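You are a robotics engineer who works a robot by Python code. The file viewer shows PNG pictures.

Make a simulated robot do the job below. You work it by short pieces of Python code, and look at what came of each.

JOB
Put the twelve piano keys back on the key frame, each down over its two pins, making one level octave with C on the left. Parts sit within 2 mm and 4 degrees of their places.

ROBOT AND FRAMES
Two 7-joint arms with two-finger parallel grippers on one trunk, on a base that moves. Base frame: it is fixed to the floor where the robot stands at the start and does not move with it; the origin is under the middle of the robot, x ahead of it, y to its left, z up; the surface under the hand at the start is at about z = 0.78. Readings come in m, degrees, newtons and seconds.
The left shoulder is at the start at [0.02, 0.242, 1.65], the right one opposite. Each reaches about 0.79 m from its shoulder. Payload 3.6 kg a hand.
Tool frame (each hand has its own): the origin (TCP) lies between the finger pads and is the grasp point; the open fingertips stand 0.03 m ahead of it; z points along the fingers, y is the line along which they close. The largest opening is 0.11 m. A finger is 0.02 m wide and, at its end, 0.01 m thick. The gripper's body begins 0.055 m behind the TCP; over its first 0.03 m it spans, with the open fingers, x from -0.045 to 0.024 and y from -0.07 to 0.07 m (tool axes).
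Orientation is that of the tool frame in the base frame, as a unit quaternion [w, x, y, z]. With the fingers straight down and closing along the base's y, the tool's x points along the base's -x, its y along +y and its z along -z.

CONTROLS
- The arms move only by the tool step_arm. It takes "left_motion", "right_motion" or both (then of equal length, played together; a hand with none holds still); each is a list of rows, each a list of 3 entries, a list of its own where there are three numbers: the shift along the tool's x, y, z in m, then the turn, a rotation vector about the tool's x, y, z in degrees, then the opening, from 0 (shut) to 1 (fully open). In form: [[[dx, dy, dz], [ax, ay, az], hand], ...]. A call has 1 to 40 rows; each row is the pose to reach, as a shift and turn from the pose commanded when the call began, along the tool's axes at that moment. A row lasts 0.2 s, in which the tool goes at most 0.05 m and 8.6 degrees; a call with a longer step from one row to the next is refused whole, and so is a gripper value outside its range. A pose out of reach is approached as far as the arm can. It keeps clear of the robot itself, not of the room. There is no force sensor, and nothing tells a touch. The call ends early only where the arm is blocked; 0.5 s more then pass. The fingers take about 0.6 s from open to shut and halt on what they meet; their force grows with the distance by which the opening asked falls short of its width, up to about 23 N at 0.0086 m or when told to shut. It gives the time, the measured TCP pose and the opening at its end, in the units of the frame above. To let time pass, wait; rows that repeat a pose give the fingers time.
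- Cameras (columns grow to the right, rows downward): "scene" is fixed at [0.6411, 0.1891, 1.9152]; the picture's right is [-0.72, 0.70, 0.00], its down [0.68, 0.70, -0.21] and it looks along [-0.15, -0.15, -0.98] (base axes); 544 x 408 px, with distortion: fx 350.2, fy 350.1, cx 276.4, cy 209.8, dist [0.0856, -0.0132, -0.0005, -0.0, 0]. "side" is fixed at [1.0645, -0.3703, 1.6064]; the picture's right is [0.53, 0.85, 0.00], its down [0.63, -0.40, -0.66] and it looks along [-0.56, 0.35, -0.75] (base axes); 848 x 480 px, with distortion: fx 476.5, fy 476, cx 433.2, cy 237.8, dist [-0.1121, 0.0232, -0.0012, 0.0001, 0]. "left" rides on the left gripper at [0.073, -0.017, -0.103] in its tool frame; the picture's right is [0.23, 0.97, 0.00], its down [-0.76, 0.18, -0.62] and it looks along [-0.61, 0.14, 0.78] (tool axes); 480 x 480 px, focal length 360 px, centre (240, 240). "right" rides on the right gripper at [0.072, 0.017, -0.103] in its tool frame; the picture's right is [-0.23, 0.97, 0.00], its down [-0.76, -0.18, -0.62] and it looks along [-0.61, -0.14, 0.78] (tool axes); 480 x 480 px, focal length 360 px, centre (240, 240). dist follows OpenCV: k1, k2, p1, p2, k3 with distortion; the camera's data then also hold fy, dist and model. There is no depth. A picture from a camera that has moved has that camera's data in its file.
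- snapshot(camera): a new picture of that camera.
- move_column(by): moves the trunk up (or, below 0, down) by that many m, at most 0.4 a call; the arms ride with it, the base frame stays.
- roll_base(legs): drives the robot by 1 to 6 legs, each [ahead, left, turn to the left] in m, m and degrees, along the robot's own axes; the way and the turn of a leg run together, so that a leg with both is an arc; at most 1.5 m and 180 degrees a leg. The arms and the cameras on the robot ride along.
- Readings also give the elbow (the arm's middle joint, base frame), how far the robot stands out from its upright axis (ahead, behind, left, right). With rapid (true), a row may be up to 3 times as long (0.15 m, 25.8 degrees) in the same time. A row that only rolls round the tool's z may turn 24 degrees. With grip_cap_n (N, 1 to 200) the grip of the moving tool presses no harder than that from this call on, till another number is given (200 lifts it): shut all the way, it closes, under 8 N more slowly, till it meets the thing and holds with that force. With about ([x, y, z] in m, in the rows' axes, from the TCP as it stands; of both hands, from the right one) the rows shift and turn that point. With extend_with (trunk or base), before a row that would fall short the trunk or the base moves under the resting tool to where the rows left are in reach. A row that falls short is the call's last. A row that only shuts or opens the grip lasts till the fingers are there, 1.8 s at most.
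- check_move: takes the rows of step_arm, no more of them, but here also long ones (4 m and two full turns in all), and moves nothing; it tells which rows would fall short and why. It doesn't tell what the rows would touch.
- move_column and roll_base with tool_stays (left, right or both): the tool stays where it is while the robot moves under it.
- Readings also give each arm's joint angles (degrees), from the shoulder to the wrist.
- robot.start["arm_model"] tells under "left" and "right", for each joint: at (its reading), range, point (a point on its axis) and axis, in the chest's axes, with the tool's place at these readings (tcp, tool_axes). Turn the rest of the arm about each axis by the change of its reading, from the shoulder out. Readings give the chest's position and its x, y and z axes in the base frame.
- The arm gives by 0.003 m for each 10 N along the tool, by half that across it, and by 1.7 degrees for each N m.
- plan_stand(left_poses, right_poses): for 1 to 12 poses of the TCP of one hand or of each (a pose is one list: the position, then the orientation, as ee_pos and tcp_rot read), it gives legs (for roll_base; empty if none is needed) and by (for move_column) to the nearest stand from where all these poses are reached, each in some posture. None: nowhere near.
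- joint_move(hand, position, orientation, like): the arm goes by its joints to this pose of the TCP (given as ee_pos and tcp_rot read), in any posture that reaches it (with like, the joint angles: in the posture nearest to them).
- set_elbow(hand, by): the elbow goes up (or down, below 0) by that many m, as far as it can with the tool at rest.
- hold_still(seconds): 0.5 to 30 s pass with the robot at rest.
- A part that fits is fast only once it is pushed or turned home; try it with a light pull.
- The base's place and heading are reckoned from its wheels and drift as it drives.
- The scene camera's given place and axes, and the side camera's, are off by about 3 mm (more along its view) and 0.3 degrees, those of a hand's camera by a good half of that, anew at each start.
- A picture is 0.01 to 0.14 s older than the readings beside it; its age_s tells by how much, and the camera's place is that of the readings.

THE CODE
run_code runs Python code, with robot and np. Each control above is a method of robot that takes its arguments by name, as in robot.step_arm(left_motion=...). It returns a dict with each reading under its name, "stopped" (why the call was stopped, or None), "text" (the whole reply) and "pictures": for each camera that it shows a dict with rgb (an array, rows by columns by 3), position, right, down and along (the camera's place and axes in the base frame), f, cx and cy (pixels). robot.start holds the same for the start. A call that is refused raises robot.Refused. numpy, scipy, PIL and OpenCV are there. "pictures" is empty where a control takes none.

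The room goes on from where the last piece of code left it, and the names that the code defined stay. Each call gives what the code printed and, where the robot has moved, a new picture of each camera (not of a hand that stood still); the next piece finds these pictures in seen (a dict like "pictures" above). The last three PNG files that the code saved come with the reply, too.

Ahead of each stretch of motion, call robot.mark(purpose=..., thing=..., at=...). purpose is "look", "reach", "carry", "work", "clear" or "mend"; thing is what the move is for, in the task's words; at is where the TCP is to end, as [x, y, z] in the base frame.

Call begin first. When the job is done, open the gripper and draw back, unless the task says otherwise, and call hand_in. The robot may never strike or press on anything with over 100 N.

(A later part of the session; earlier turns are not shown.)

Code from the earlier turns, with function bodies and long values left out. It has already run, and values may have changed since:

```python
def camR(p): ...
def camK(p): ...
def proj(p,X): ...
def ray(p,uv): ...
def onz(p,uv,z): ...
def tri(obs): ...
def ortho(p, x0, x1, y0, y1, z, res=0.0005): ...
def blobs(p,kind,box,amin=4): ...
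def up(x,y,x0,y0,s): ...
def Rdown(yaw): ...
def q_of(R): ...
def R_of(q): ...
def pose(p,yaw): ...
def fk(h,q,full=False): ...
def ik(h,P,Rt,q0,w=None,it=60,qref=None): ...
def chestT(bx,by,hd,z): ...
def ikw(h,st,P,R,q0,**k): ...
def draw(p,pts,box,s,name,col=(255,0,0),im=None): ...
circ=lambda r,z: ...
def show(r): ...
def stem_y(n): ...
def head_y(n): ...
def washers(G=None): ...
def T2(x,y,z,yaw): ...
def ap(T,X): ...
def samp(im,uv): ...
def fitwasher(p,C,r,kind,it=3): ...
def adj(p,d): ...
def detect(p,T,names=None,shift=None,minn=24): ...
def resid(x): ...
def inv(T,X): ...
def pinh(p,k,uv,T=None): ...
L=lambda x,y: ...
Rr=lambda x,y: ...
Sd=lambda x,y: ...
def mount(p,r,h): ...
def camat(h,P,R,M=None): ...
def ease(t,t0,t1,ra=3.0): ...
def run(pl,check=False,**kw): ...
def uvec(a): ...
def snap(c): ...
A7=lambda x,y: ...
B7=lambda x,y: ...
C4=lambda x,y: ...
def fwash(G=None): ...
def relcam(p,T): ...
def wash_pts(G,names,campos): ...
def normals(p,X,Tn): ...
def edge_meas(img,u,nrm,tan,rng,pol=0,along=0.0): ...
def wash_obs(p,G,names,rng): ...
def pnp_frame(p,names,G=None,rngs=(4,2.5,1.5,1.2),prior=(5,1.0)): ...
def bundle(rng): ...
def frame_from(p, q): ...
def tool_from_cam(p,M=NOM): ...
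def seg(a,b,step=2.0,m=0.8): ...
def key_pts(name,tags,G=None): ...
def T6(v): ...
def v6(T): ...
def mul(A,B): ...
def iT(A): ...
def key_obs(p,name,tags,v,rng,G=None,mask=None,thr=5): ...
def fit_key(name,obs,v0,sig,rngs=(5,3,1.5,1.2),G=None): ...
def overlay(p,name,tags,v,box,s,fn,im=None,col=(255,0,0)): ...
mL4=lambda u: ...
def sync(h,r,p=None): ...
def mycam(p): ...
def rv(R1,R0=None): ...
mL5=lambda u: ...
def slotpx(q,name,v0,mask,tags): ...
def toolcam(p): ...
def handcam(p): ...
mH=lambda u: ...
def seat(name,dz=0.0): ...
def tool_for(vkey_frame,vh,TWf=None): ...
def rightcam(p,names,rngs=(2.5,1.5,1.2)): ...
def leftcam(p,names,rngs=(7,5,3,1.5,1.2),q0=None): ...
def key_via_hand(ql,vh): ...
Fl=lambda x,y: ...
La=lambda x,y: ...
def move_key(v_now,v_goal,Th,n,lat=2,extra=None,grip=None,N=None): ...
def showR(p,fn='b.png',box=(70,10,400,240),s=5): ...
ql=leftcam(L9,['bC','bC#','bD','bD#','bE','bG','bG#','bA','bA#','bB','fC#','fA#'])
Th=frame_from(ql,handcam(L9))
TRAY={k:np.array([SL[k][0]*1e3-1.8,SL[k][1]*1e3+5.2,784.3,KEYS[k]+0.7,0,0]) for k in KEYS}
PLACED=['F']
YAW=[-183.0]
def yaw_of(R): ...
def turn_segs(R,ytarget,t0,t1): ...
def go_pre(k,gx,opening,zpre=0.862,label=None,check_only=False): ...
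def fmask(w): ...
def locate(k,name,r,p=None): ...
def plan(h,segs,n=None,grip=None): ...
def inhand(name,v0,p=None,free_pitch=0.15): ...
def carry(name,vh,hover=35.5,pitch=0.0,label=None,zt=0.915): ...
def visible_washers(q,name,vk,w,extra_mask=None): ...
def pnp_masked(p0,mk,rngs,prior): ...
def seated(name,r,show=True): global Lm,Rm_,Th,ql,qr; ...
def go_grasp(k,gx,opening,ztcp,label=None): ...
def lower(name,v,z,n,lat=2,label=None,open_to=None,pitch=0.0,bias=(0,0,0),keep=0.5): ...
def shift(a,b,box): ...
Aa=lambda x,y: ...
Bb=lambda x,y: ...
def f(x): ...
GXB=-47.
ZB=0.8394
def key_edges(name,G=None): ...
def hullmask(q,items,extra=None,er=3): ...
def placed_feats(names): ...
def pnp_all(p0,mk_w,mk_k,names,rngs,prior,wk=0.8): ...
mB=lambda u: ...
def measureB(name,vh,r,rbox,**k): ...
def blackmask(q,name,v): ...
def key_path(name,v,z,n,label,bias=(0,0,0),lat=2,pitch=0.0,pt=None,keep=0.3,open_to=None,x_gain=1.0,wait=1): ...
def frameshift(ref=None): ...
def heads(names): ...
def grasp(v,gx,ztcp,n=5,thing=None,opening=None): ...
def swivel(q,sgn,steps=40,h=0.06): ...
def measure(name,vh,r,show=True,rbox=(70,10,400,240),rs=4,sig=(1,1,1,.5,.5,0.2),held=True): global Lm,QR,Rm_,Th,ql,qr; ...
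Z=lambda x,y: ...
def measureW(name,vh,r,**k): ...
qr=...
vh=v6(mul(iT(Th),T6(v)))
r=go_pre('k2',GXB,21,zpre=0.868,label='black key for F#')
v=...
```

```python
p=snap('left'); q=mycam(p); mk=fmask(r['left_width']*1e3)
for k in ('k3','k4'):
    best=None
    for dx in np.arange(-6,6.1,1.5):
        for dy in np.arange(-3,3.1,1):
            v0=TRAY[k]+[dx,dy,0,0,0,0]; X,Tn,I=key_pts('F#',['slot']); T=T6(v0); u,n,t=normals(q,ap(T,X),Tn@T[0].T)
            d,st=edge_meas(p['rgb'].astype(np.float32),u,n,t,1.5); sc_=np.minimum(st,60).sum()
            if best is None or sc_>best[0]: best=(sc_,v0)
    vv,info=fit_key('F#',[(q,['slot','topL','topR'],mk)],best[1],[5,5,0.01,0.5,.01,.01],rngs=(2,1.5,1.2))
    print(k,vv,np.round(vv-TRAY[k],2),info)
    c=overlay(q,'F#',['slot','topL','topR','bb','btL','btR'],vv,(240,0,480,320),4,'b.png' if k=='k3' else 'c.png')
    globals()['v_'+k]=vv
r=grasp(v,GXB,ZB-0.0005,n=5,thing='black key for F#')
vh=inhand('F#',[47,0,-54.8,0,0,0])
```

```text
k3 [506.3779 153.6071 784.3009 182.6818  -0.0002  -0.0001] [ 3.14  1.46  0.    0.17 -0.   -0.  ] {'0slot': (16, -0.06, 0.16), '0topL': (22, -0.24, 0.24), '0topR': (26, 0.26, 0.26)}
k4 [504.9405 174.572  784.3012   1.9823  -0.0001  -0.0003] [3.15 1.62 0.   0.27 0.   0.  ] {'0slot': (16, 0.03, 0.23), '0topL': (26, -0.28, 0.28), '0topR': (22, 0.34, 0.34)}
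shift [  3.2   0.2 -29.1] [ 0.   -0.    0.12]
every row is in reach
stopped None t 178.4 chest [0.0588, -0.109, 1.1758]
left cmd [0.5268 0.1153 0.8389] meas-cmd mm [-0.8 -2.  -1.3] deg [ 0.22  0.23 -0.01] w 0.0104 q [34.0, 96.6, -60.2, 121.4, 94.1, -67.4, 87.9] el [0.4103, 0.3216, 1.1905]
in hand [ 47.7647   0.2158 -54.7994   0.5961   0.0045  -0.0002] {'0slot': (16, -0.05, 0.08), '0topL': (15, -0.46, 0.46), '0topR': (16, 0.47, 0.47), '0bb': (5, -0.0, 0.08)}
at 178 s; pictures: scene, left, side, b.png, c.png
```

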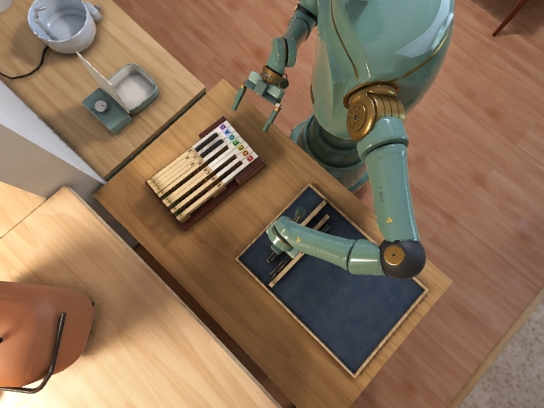

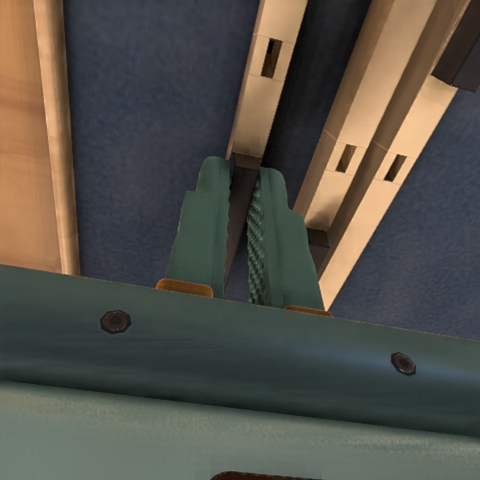

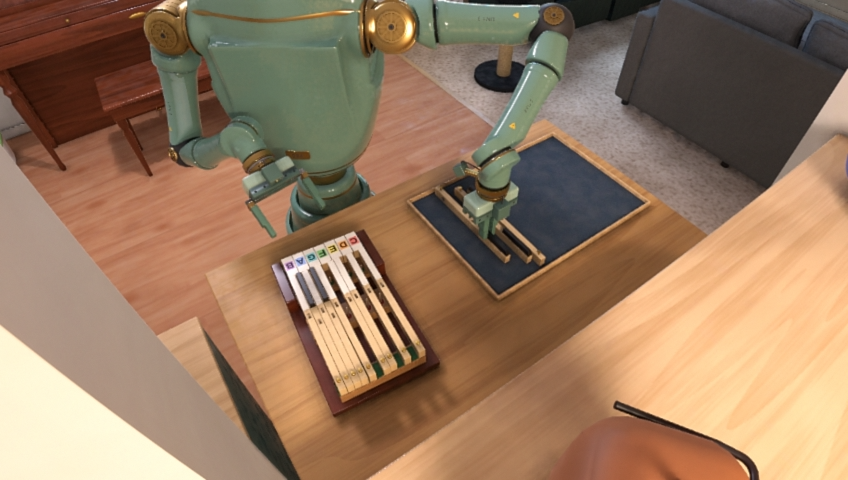

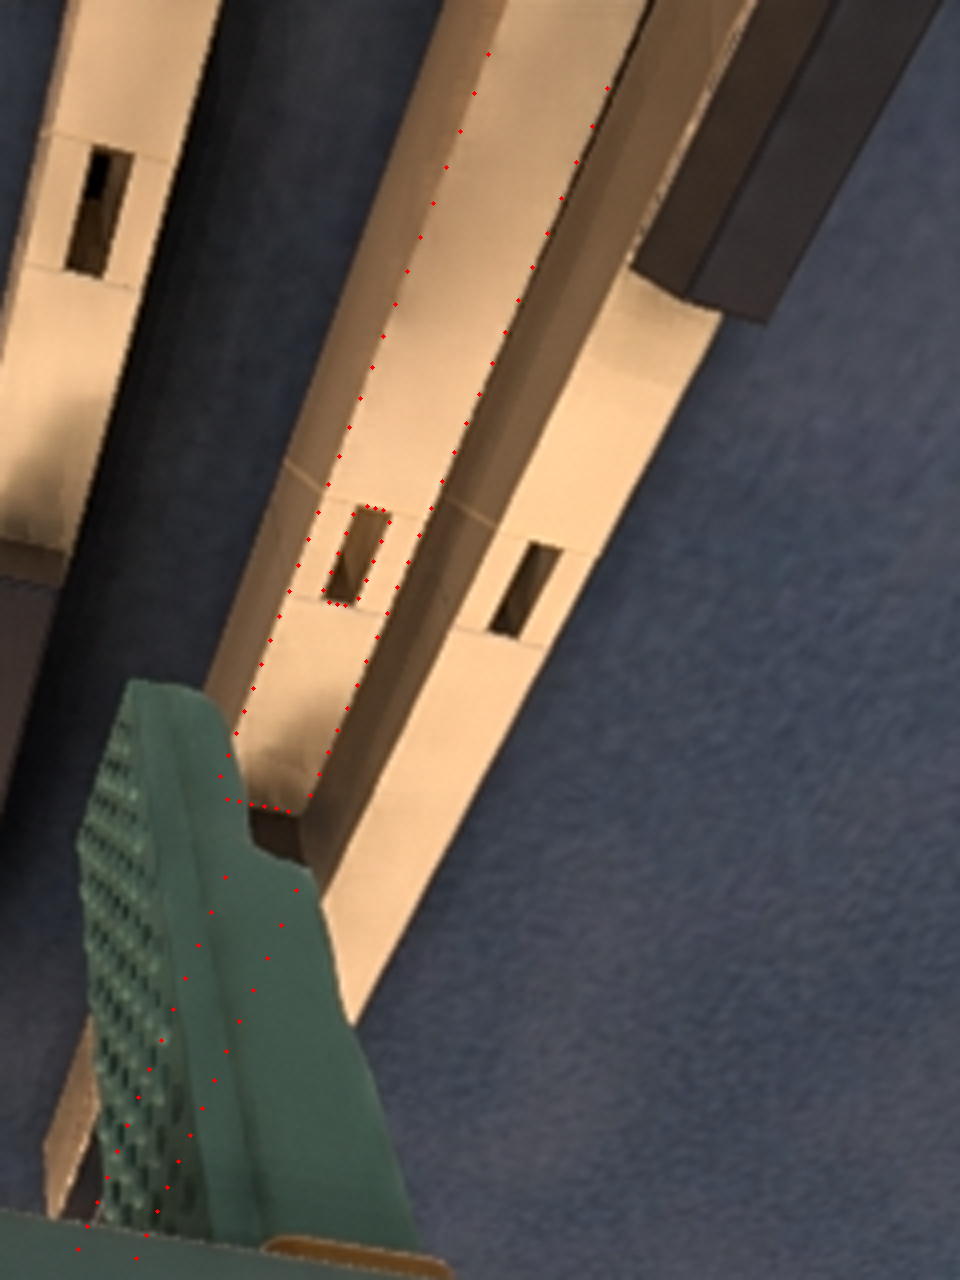

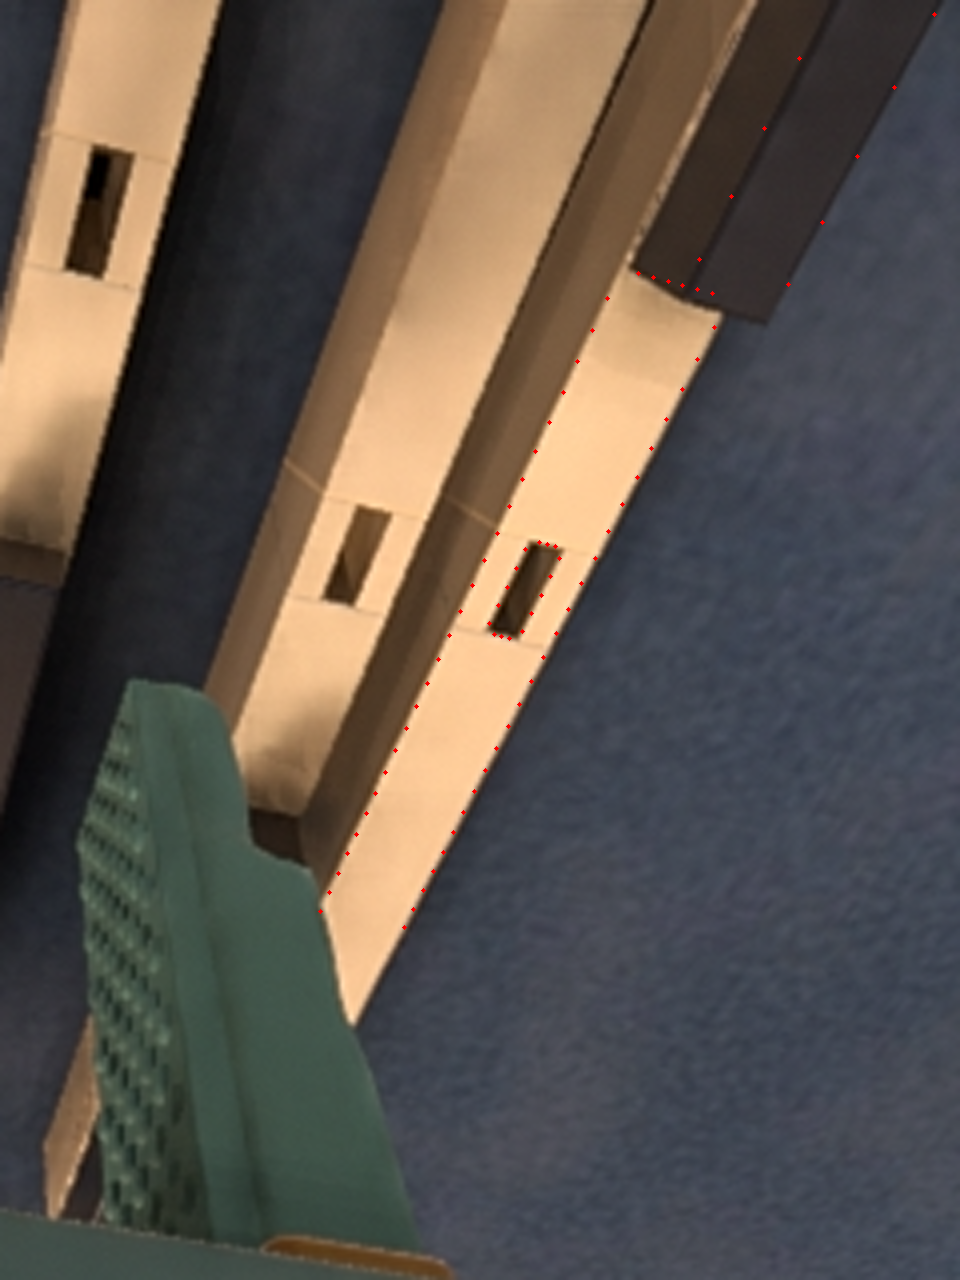

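```python
TRAY['k3']=v_k3.copy(); TRAY['k4']=v_k4.copy()
r=carry('F#',vh,hover=37,pitch=-2.5,label='black key for F#',zt=0.932)
if r is not None:
    vh=inhand('F#',vh)
    v=measure('F#',vh,r,rbox=(120,40,320,220),rs=7,sig=(1,1,1.5,.5,1.0,2.0))
```

```text
every row is in reach
stopped None t 184.8 chest [0.0589, -0.1092, 1.1758]
left cmd [ 0.5172 -0.2384  0.9147] meas-cmd mm [ 0.1 -1.9 -3.4] deg [ 0.12 -0.01  0.1 ] w 0.0101 q [62.9, 28.9, -53.4, 99.0, 111.6, -140.5, -39.4] el [0.4855, 0.0364, 1.0197]
in hand [ 47.6097   0.0964 -54.7986   0.0293   0.1156  -0.0003] {'0slot': (16, 0.07, 0.1), '0topL': (15, -0.19, 0.2), '0topR': (16, 0.51, 0.56), '0bb': (6, -0.92, 0.92)}
left pnp [ 1.61  1.99 -0.9  -0.36  0.2   0.08] (47, 325) {'F:slot': 0.09, 'F:end': 0.78, 'F:wL': 0.02, 'A:slot': 0.02, 'A:end': -0.36, 'B:slot': 0.12, 'B:end': -0.38, 'B:wR': -0.29, 'A#:slot': 0.29, 'A#:end': 0.0, 'G:end': -0.08, 'G:slot': 0.25, 'G#:slot': -0.14, 'G#:end': 0.05, 'E:slot': -0.14, 'E:end': -0.19, 'E:wL': 0.01, 'E:wR': -0.2, 'D:slot': -0.24, 'D:end': 0.27, 'D:wL': -0.13, 'D:wR': -0.4, 'C:slot': 0.15, 'C:end': 0.03, 'C:wL': 0.4, 'C:wR': 0.24}
right pnp [ 0.03 -0.05 -0.05  0.    0.01 -0.02] (136, 0.09)
by hand [ 0.93  0.85 36.26 -0.47 -2.19 -0.34]
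joint   [ 0.99  1.04 37.31 -0.41 -2.03 -0.13] {'0slot': (16, 0.03, 0.18), '0bb': (6, -0.09, 0.09), '1fvL': (10, 0.08, 0.14), '1fvR': (10, -0.0, 0.04), '1fb': (6, -0.29, 0.29), '1ft': (6, 0.12, 0.12)}
front pin offset [ 1.05  1.77 33.76]
{'mug': [0.3, 0.38], 'letter': [1.07, 2.15], 'cheekL': [3.12, -0.92], 'cheekR': [1.2, 1.84]}
at 185 s; pictures: scene, left, side, a.png, b.png
```

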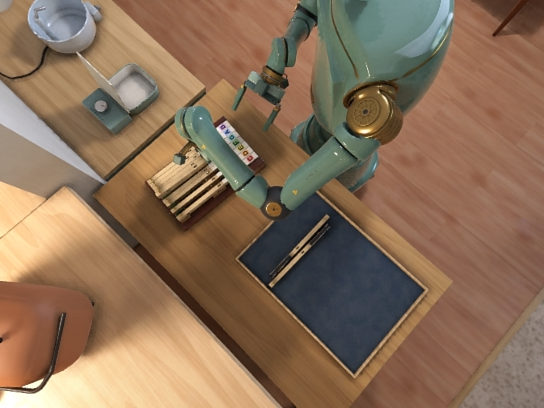

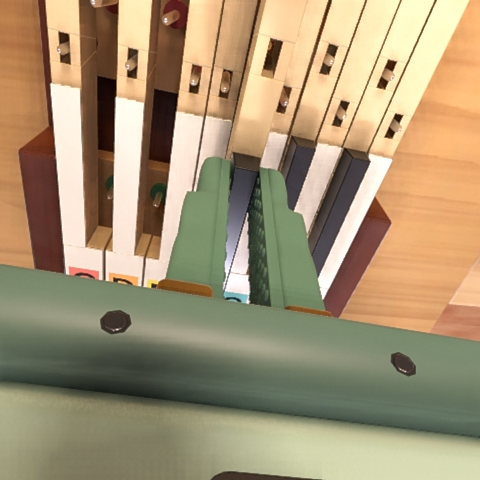

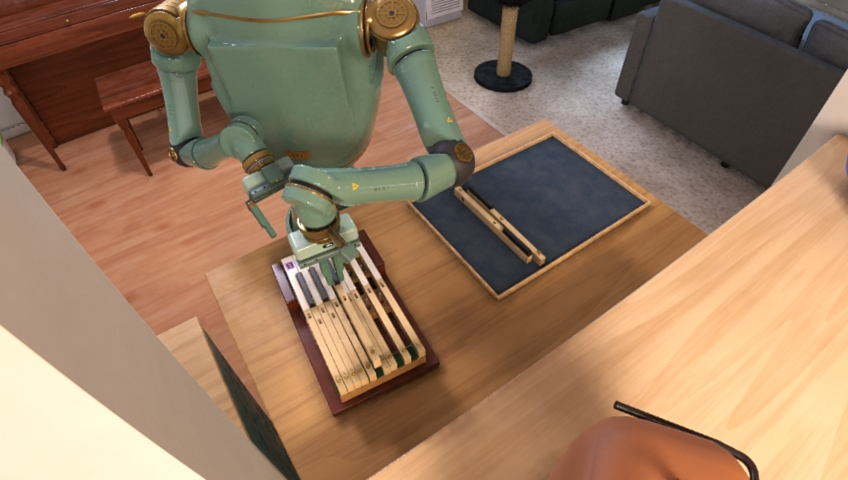

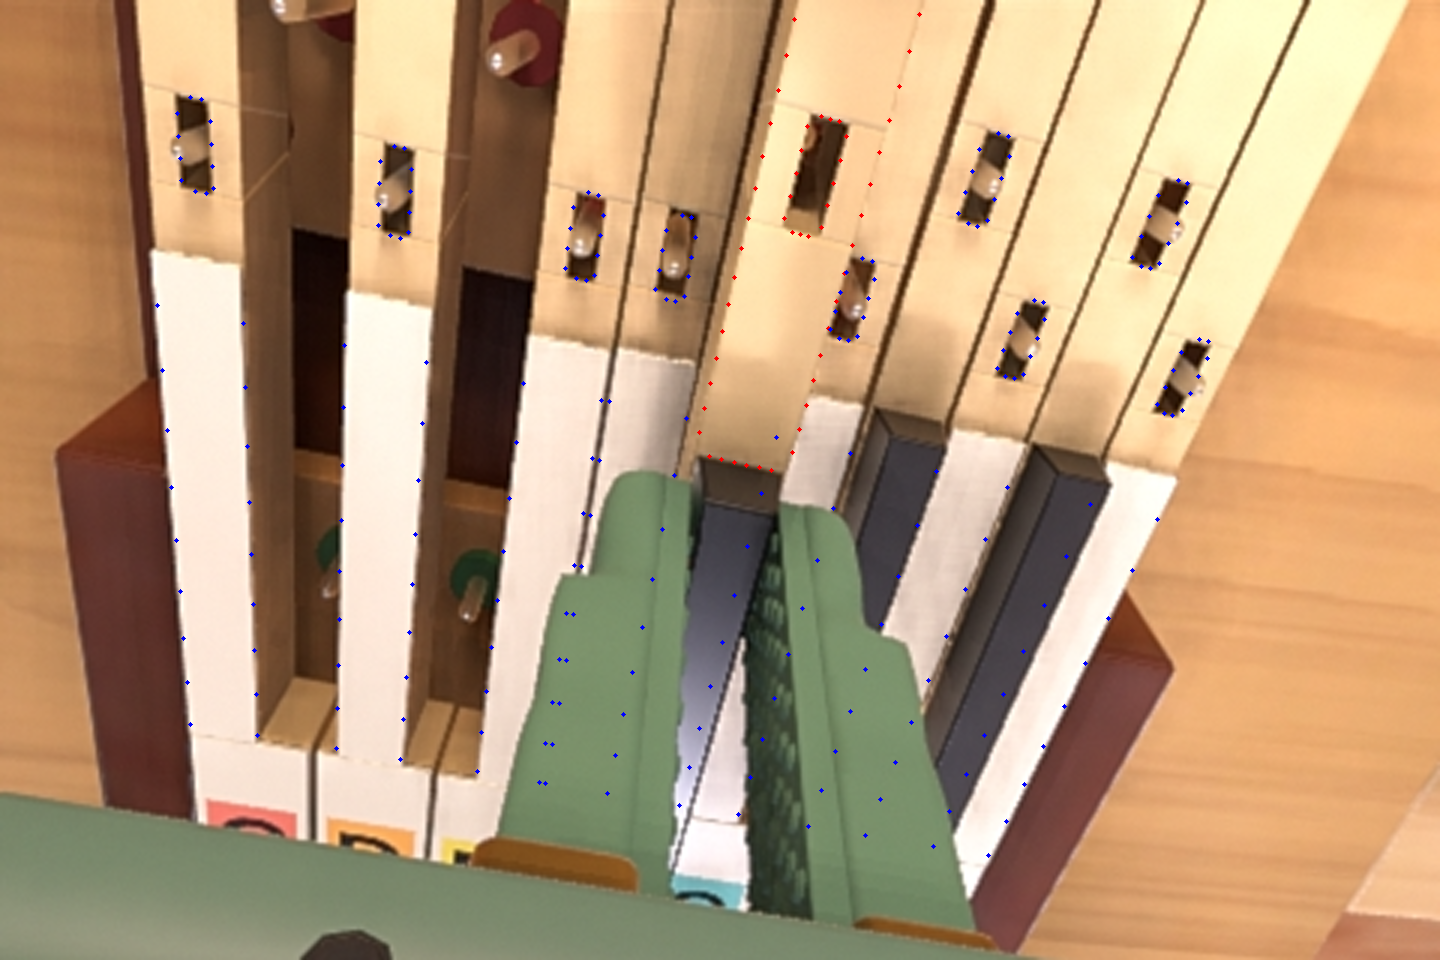

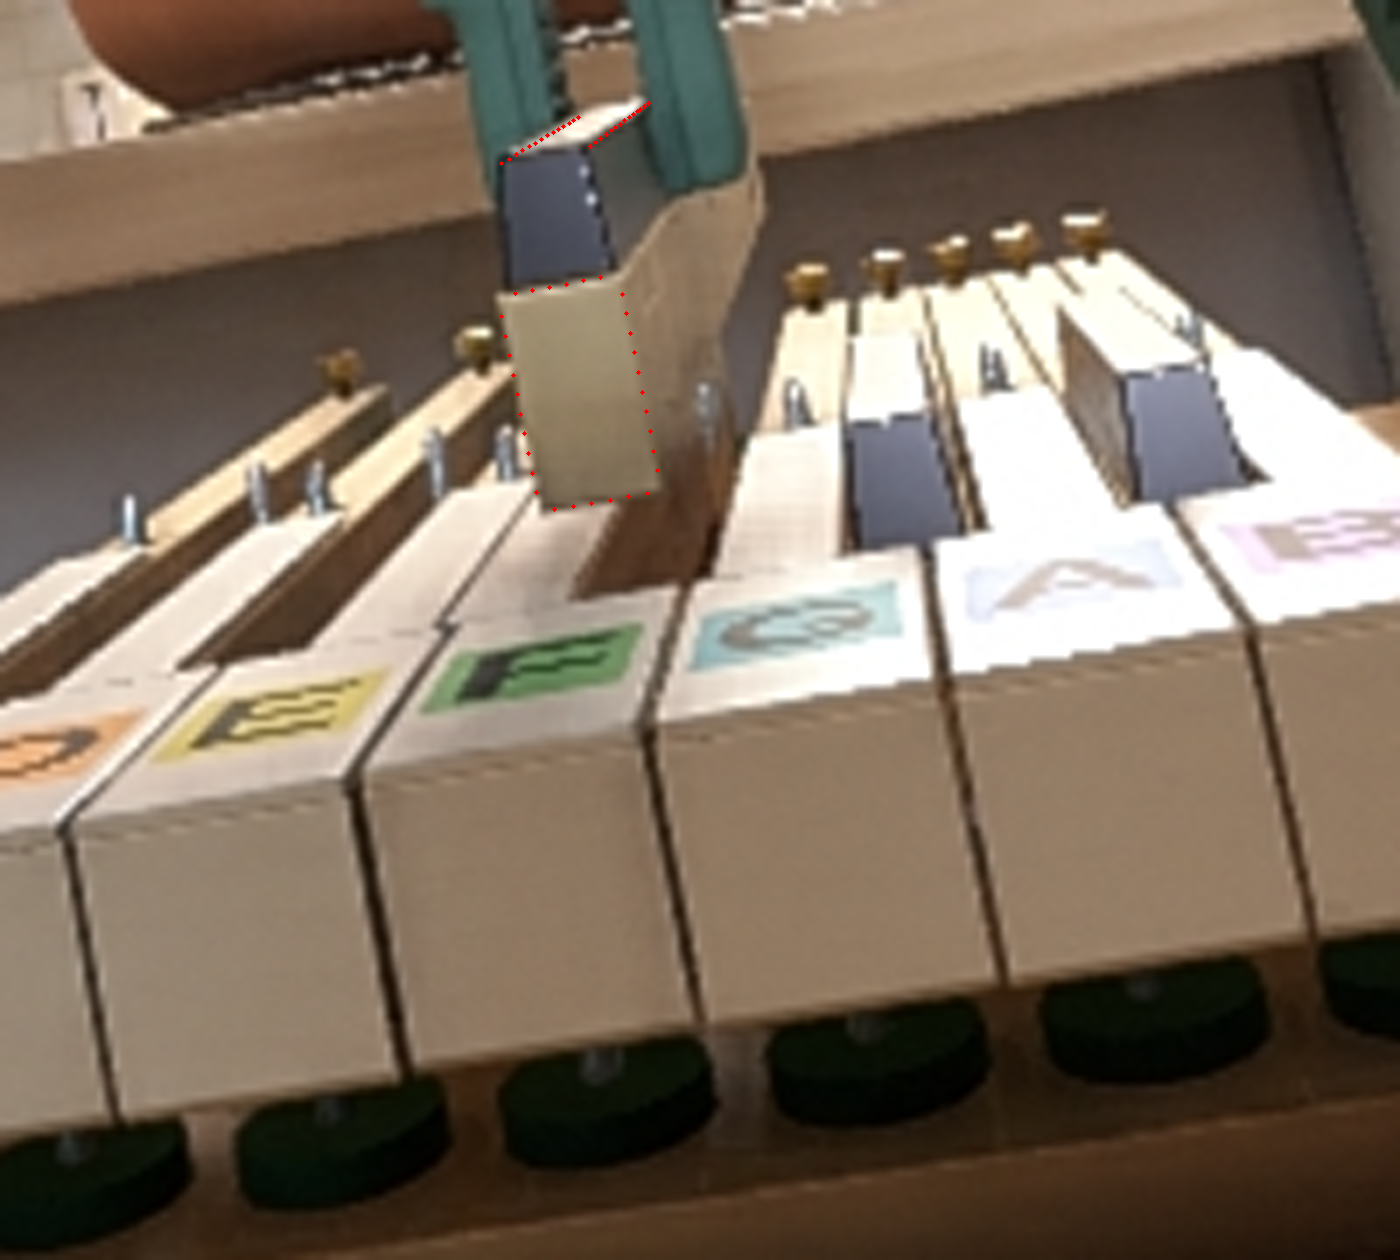

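```python
def nb(names):
    for n_ in names:
        vv,info=fit_key(n_,[(ql,['slot'],None),(qr,['fvL','fvR'],None)],seat(n_),[1,1,.05,.5,.02,.2],rngs=(2,1.2))
        print(n_,np.round(vv-seat(n_),2),'y at -100,20,165:',[round(vv[1]-seat(n_)[1]+np.radians(vv[3])*x_,2) for x_ in(-100,20,165)])
nb(['F','G'])
vh=v6(mul(iT(Th),T6(v)))
r=key_path('F#',v,22,6,'black key for F#',bias=(0.1,-0.1,0.05),lat=3,pitch=-2.3,keep=0.1)
v=measure('F#',vh,r,rbox=(120,40,320,220),rs=7,sig=(1,1,1,.5,.7,1))
```

```text
F [ 0.79  0.07 -0.    0.05  0.    0.  ] y at -100,20,165: [np.float64(-0.01), np.float64(0.09), np.float64(0.22)]
G [-0.1   0.16 -0.    0.19 -0.    0.  ] y at -100,20,165: [np.float64(-0.18), np.float64(0.22), np.float64(0.71)]
change [ -0.89  -1.14 -15.31   0.46  -0.27   0.12]
stopped None t 186.3 chest [0.059, -0.1092, 1.1758]
left cmd [ 0.5161 -0.24    0.8991] meas-cmd mm [-0.1 -2.5 -2.6] deg [ 0.34 -0.09  0.1 ] w 0.0101 q [60.8, 27.9, -53.2, 98.2, 107.9, -139.2, -40.6] el [0.4818, 0.036, 1.0102]
left pnp [ 0.71  1.6  -0.64 -0.18  0.14  0.19] (44, 330) {'F:slot': 0.1, 'F:end': 0.77, 'F:wL': 0.05, 'A:slot': -0.04, 'A:end': -0.32, 'B:slot': 0.1, 'B:end': -0.3, 'B:wR': -0.57, 'A#:slot': 0.2, 'A#:end': 0.01, 'G:slot': 0.25, 'G:end': -0.06, 'G#:slot': -0.13, 'G#:end': 0.11, 'E:slot': -0.1, 'E:end': -0.18, 'E:wL': -0.02, 'E:wR': -0.21, 'D:slot': -0.37, 'D:end': 0.28, 'D:wL': -0.16, 'D:wR': -0.36, 'C:slot': 0.21, 'C:end': 0.01, 'C:wL': 0.37, 'C:wR': 0.23}
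right pnp [ 0.27  0.02 -0.13  0.01  0.   -0.03] (137, 0.09)
by hand [-0.56  0.07 22.17  0.15 -2.36  0.17]
joint   [-0.5   0.41 22.31  0.27 -2.43  0.96] {'0slot': (16, 0.03, 0.14), '0bb': (6, -0.08, 0.08), '1fvL': (7, 0.01, 0.08), '1fvR': (7, -0.02, 0.11), '1ft': (6, 0.01, 0.07)}
front pin offset [-0.41 -0.05 18.08]
{'mug': [0.31, 0.38], 'letter': [0.97, 2.05], 'cheekL': [3.06, -0.95], 'cheekR': [1.05, 1.82]}
at 186 s; pictures: scene, left, side, a.png, b.png
```

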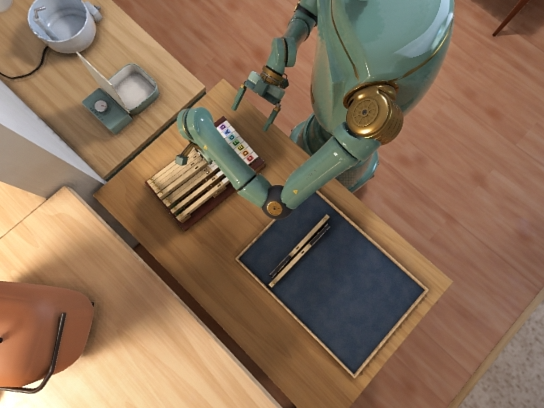

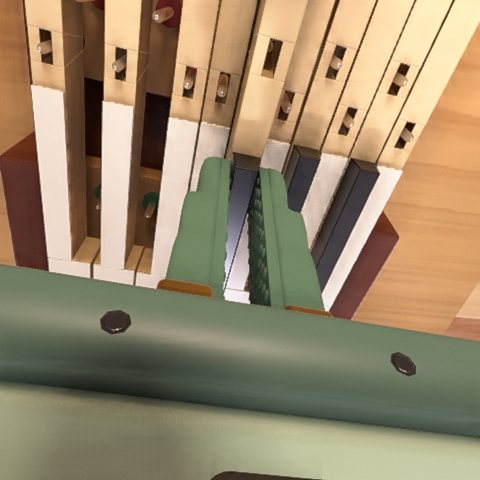

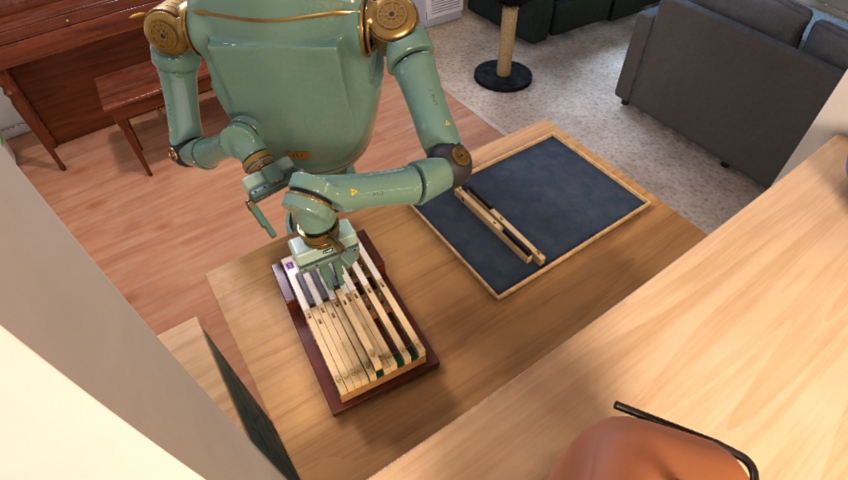

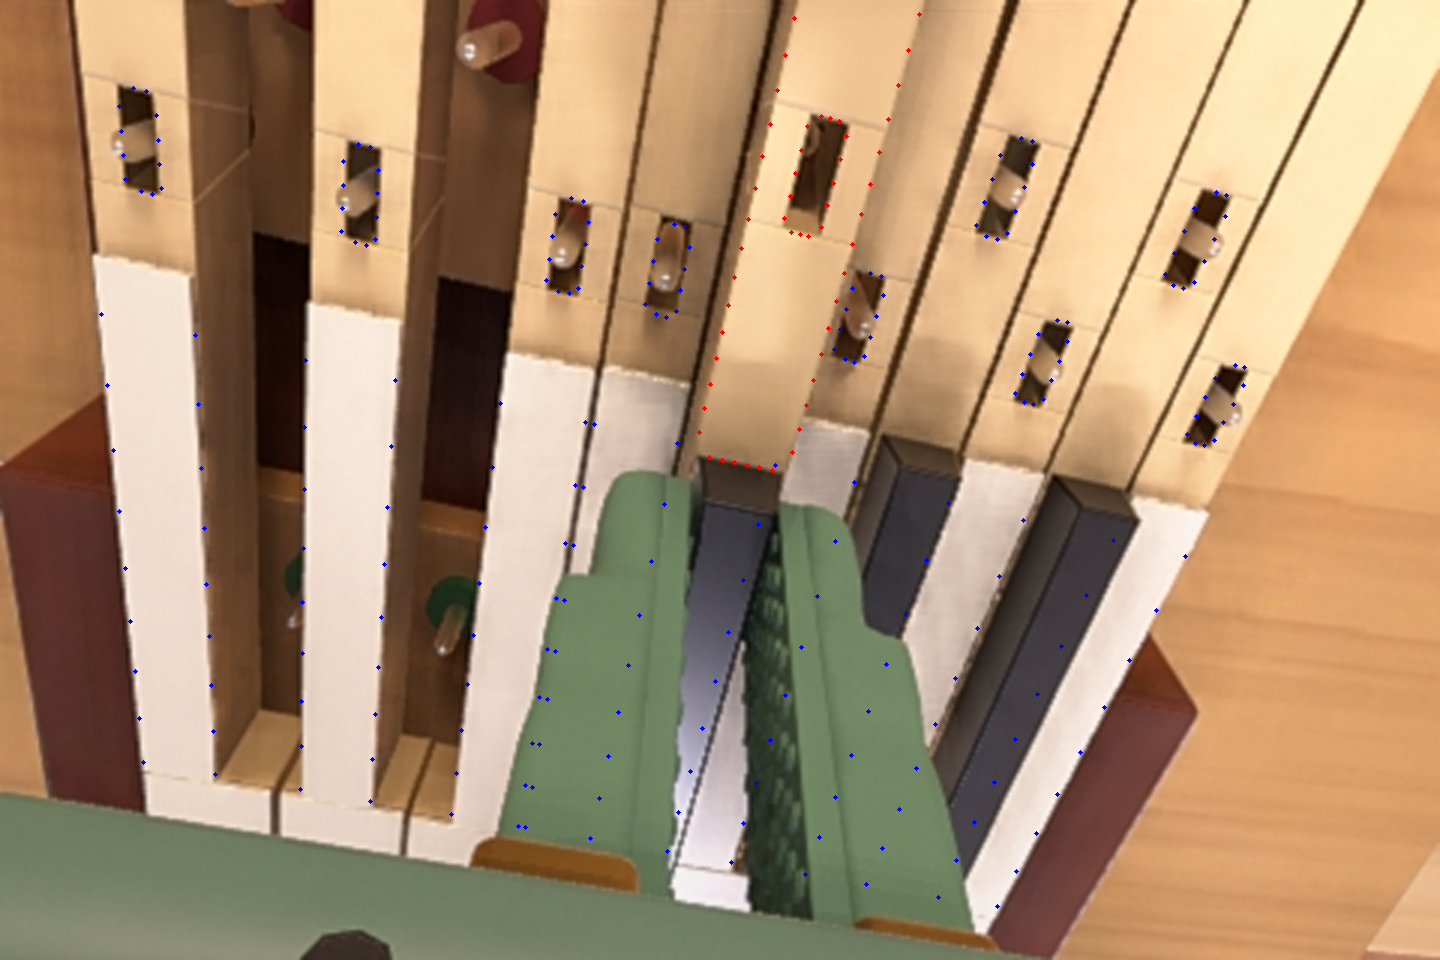

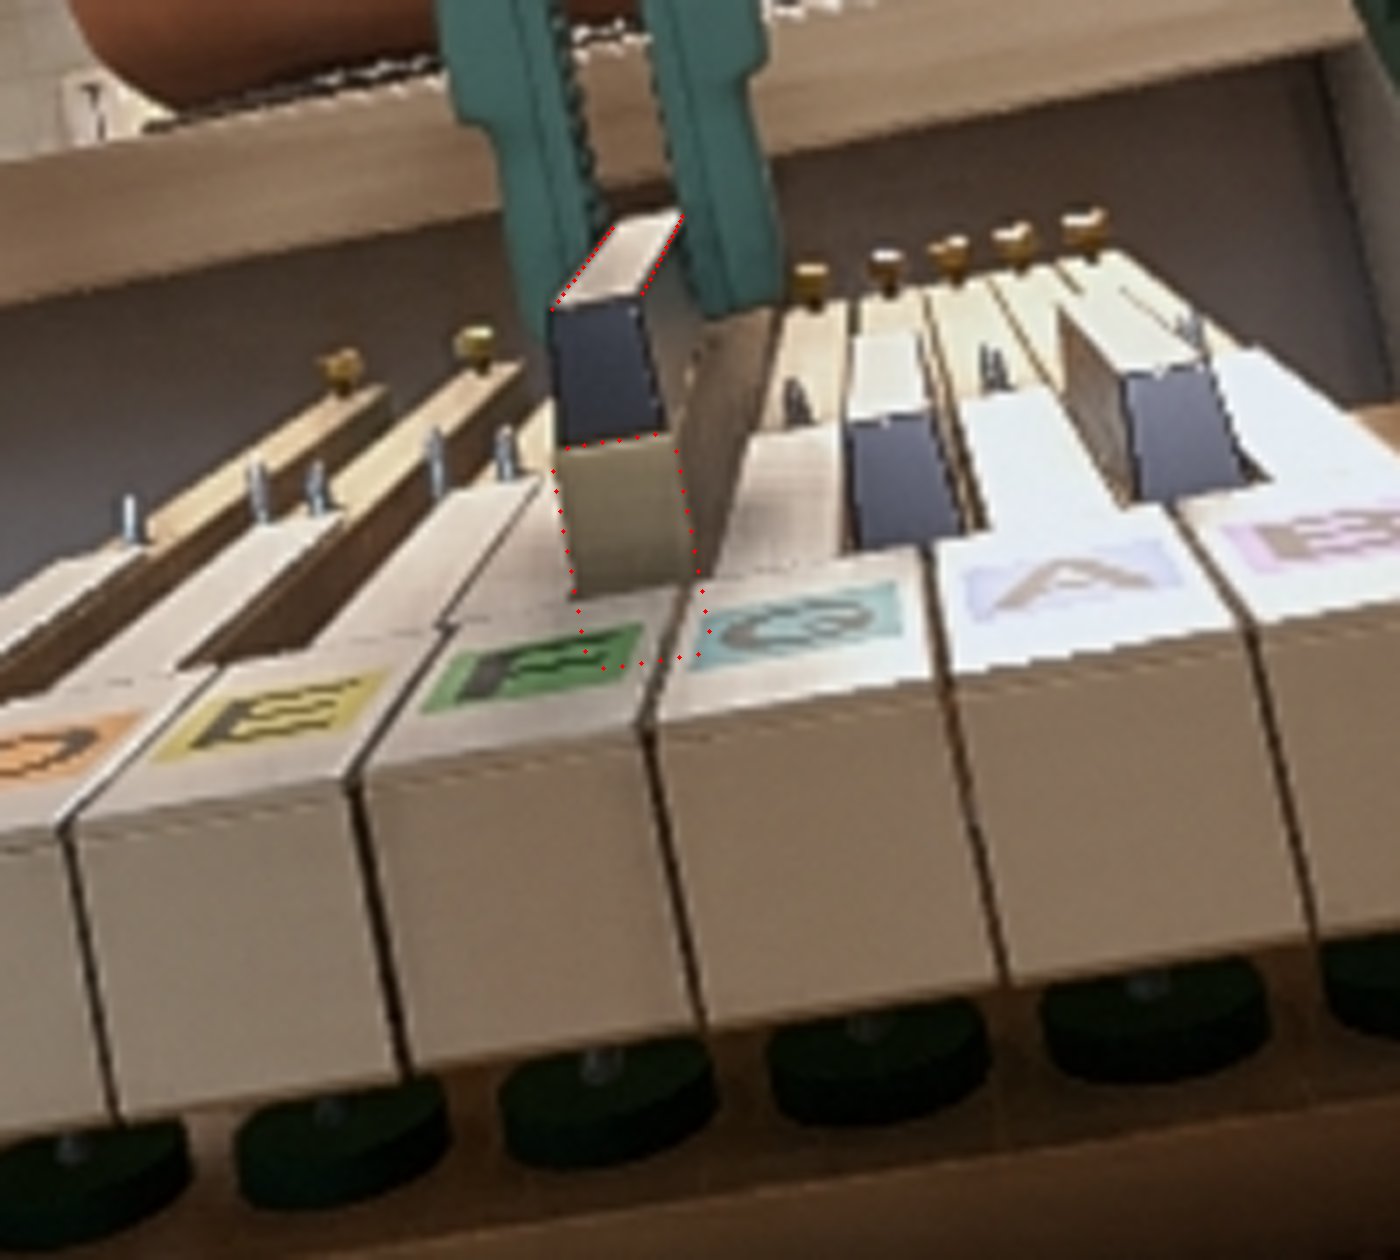

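```python
vb_=v6(mul(Th,T6(vh))); v=0.5*(v+vb_); v[5]=0.3; print(np.round(v-seat('F#'),2))
r=key_path('F#',v,1.0,7,'black key for F#',bias=(0.1,0.15,0.12),pt=(3,7),open_to=16.5,x_gain=0.7)
v=measure('F#',vh,r,rbox=(120,40,320,220),rs=7,sig=(1,1,1,.5,.5,.5),held=False)
heads(['C','D','E','F','G','A','B'])
```

```text
[-0.53  0.24 22.24  0.21 -2.4   0.3 ]
change [  0.44  -0.09 -21.24  -0.09   2.4   -0.21]
stopped None t 188.4 chest [0.0588, -0.1092, 1.1759]
left cmd [ 0.5188 -0.24    0.8799] meas-cmd mm [ 0.3 -2.9 -1.5] deg [0.38 0.04 0.06] w 0.0162 q [58.2, 27.0, -51.0, 95.0, 105.3, -136.6, -46.0] el [0.4757, 0.0352, 0.9999]
left pnp [ 1.27  1.55 -0.23 -0.34  0.3  -0.02] (31, 300) {'F:slot': -0.11, 'A:slot': -0.06, 'A:end': -0.42, 'B:slot': 0.09, 'B:end': -0.46, 'B:wR': -0.66, 'A#:slot': 0.09, 'A#:end': -0.07, 'G:slot': 0.18, 'G:end': -0.14, 'G#:slot': 0.28, 'G#:end': 0.17, 'E:slot': -0.08, 'E:end': -0.22, 'E:wL': -0.02, 'D:slot': -0.34, 'D:end': 0.29, 'D:wL': -0.12, 'D:wR': -0.26, 'C:slot': 0.18, 'C:end': 0.05, 'C:wL': 0.32, 'C:wR': 0.23}
right pnp [-0.02  0.04 -0.03  0.01  0.01 -0.02] (136, 0.1)
joint   [ 0.21 -0.07  0.99 -0.01 -0.14 -0.38] {'0slot': (16, 0.07, 0.25), '0topL': (15, -0.19, 0.19), '0topR': (16, 0.15, 0.15), '0bb': (6, 0.03, 0.03), '1btL': (14, 0.08, 0.58), '1btR': (13, -0.06, 0.32)}
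front pin offset [ 0.21 -0.05  0.75]
{'mug': [0.3, 0.32], 'letter': [0.96, 2.16], 'cheekL': [3.06, -0.95], 'cheekR': [1.14, 1.81]}
head fronts {'C': [-0.27, -0.63, 0.39], 'D': [-0.17, 0.33, 0.51], 'E': [-0.21, 0.13, 0.55], 'F': [-0.05, -0.41, 0.53], 'G': [-0.29, -0.35, 0.35], 'A': [-0.31, -0.55, 0.27], 'B': [-0.17, -0.47, 0.27]}
at 188 s; pictures: scene, left, side, a.png, b.png
```

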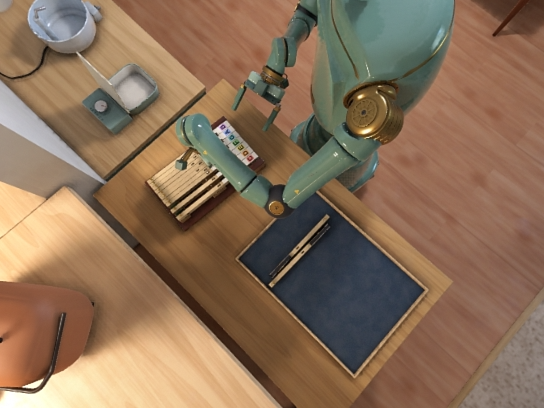

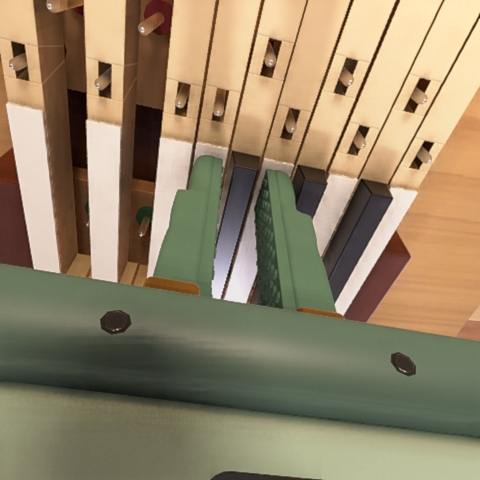

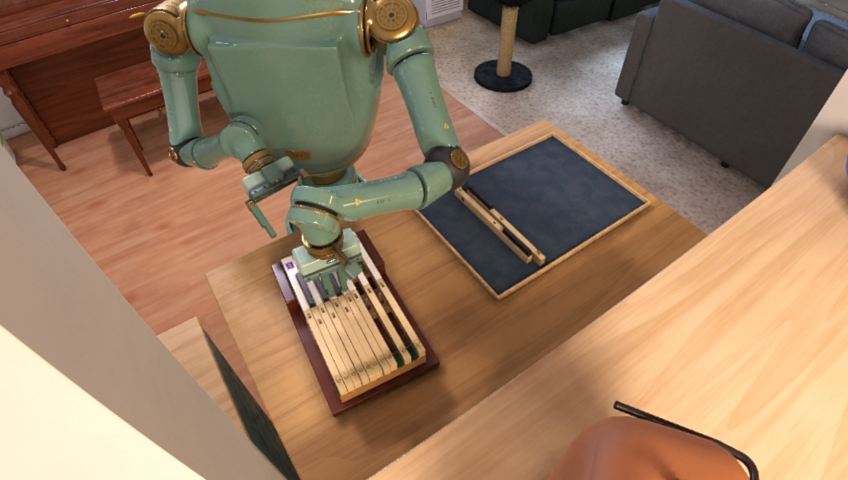

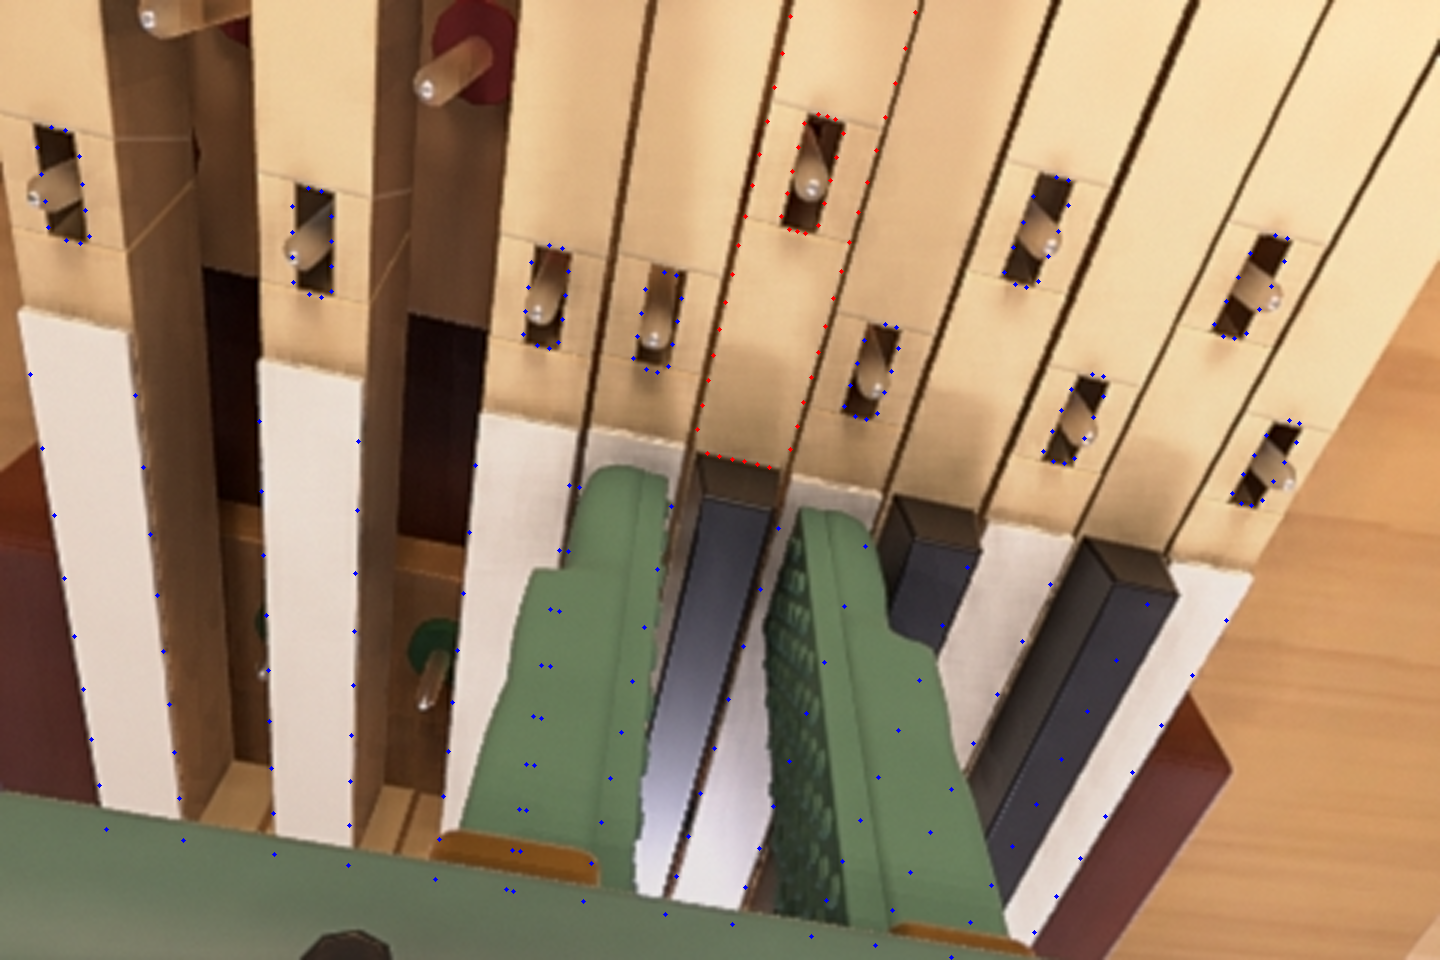

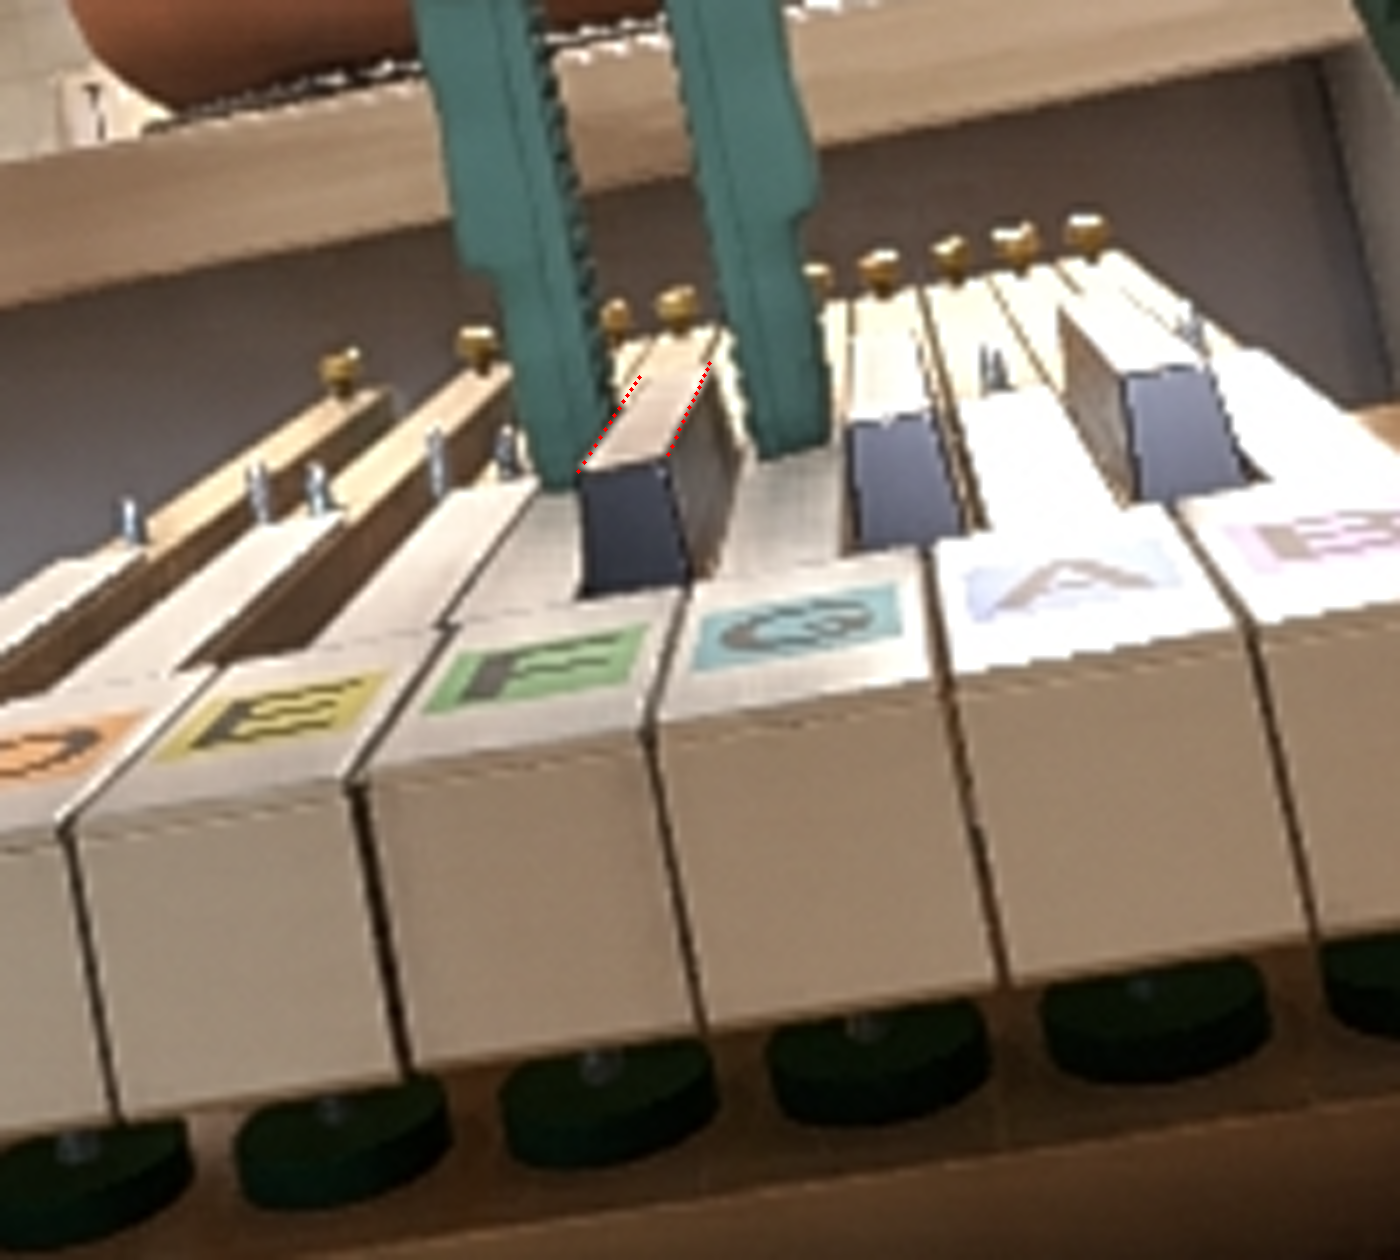

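```python
PLACED.append('F#'); QR=qr
r=go_grasp('k3',GXB,21,ZB,label='black key for D#')
if r is not None: vh=inhand('D#',[47,0,-55.1,0,0,0])
```

```text
every row is in reach
stopped None t 195.9 chest [0.0589, -0.1091, 1.1756]
left cmd [0.5533 0.1558 0.8394] meas-cmd mm [ 0.2 -3.2 -0.2] deg [ 0.11  0.23 -0.05] w 0.0103 q [35.1, 99.7, -62.8, 114.2, 99.7, -62.8, 75.4] el [0.4037, 0.3254, 1.2057]
in hand [ 48.4655   0.0313 -55.0989   0.2792   0.1222  -0.0002] {'0slot': (16, 0.04, 0.12), '0topL': (14, -0.34, 0.41), '0topR': (15, 0.29, 0.29), '0bb': (6, -0.92, 0.92)}
at 196 s; pictures: scene, left, side
```

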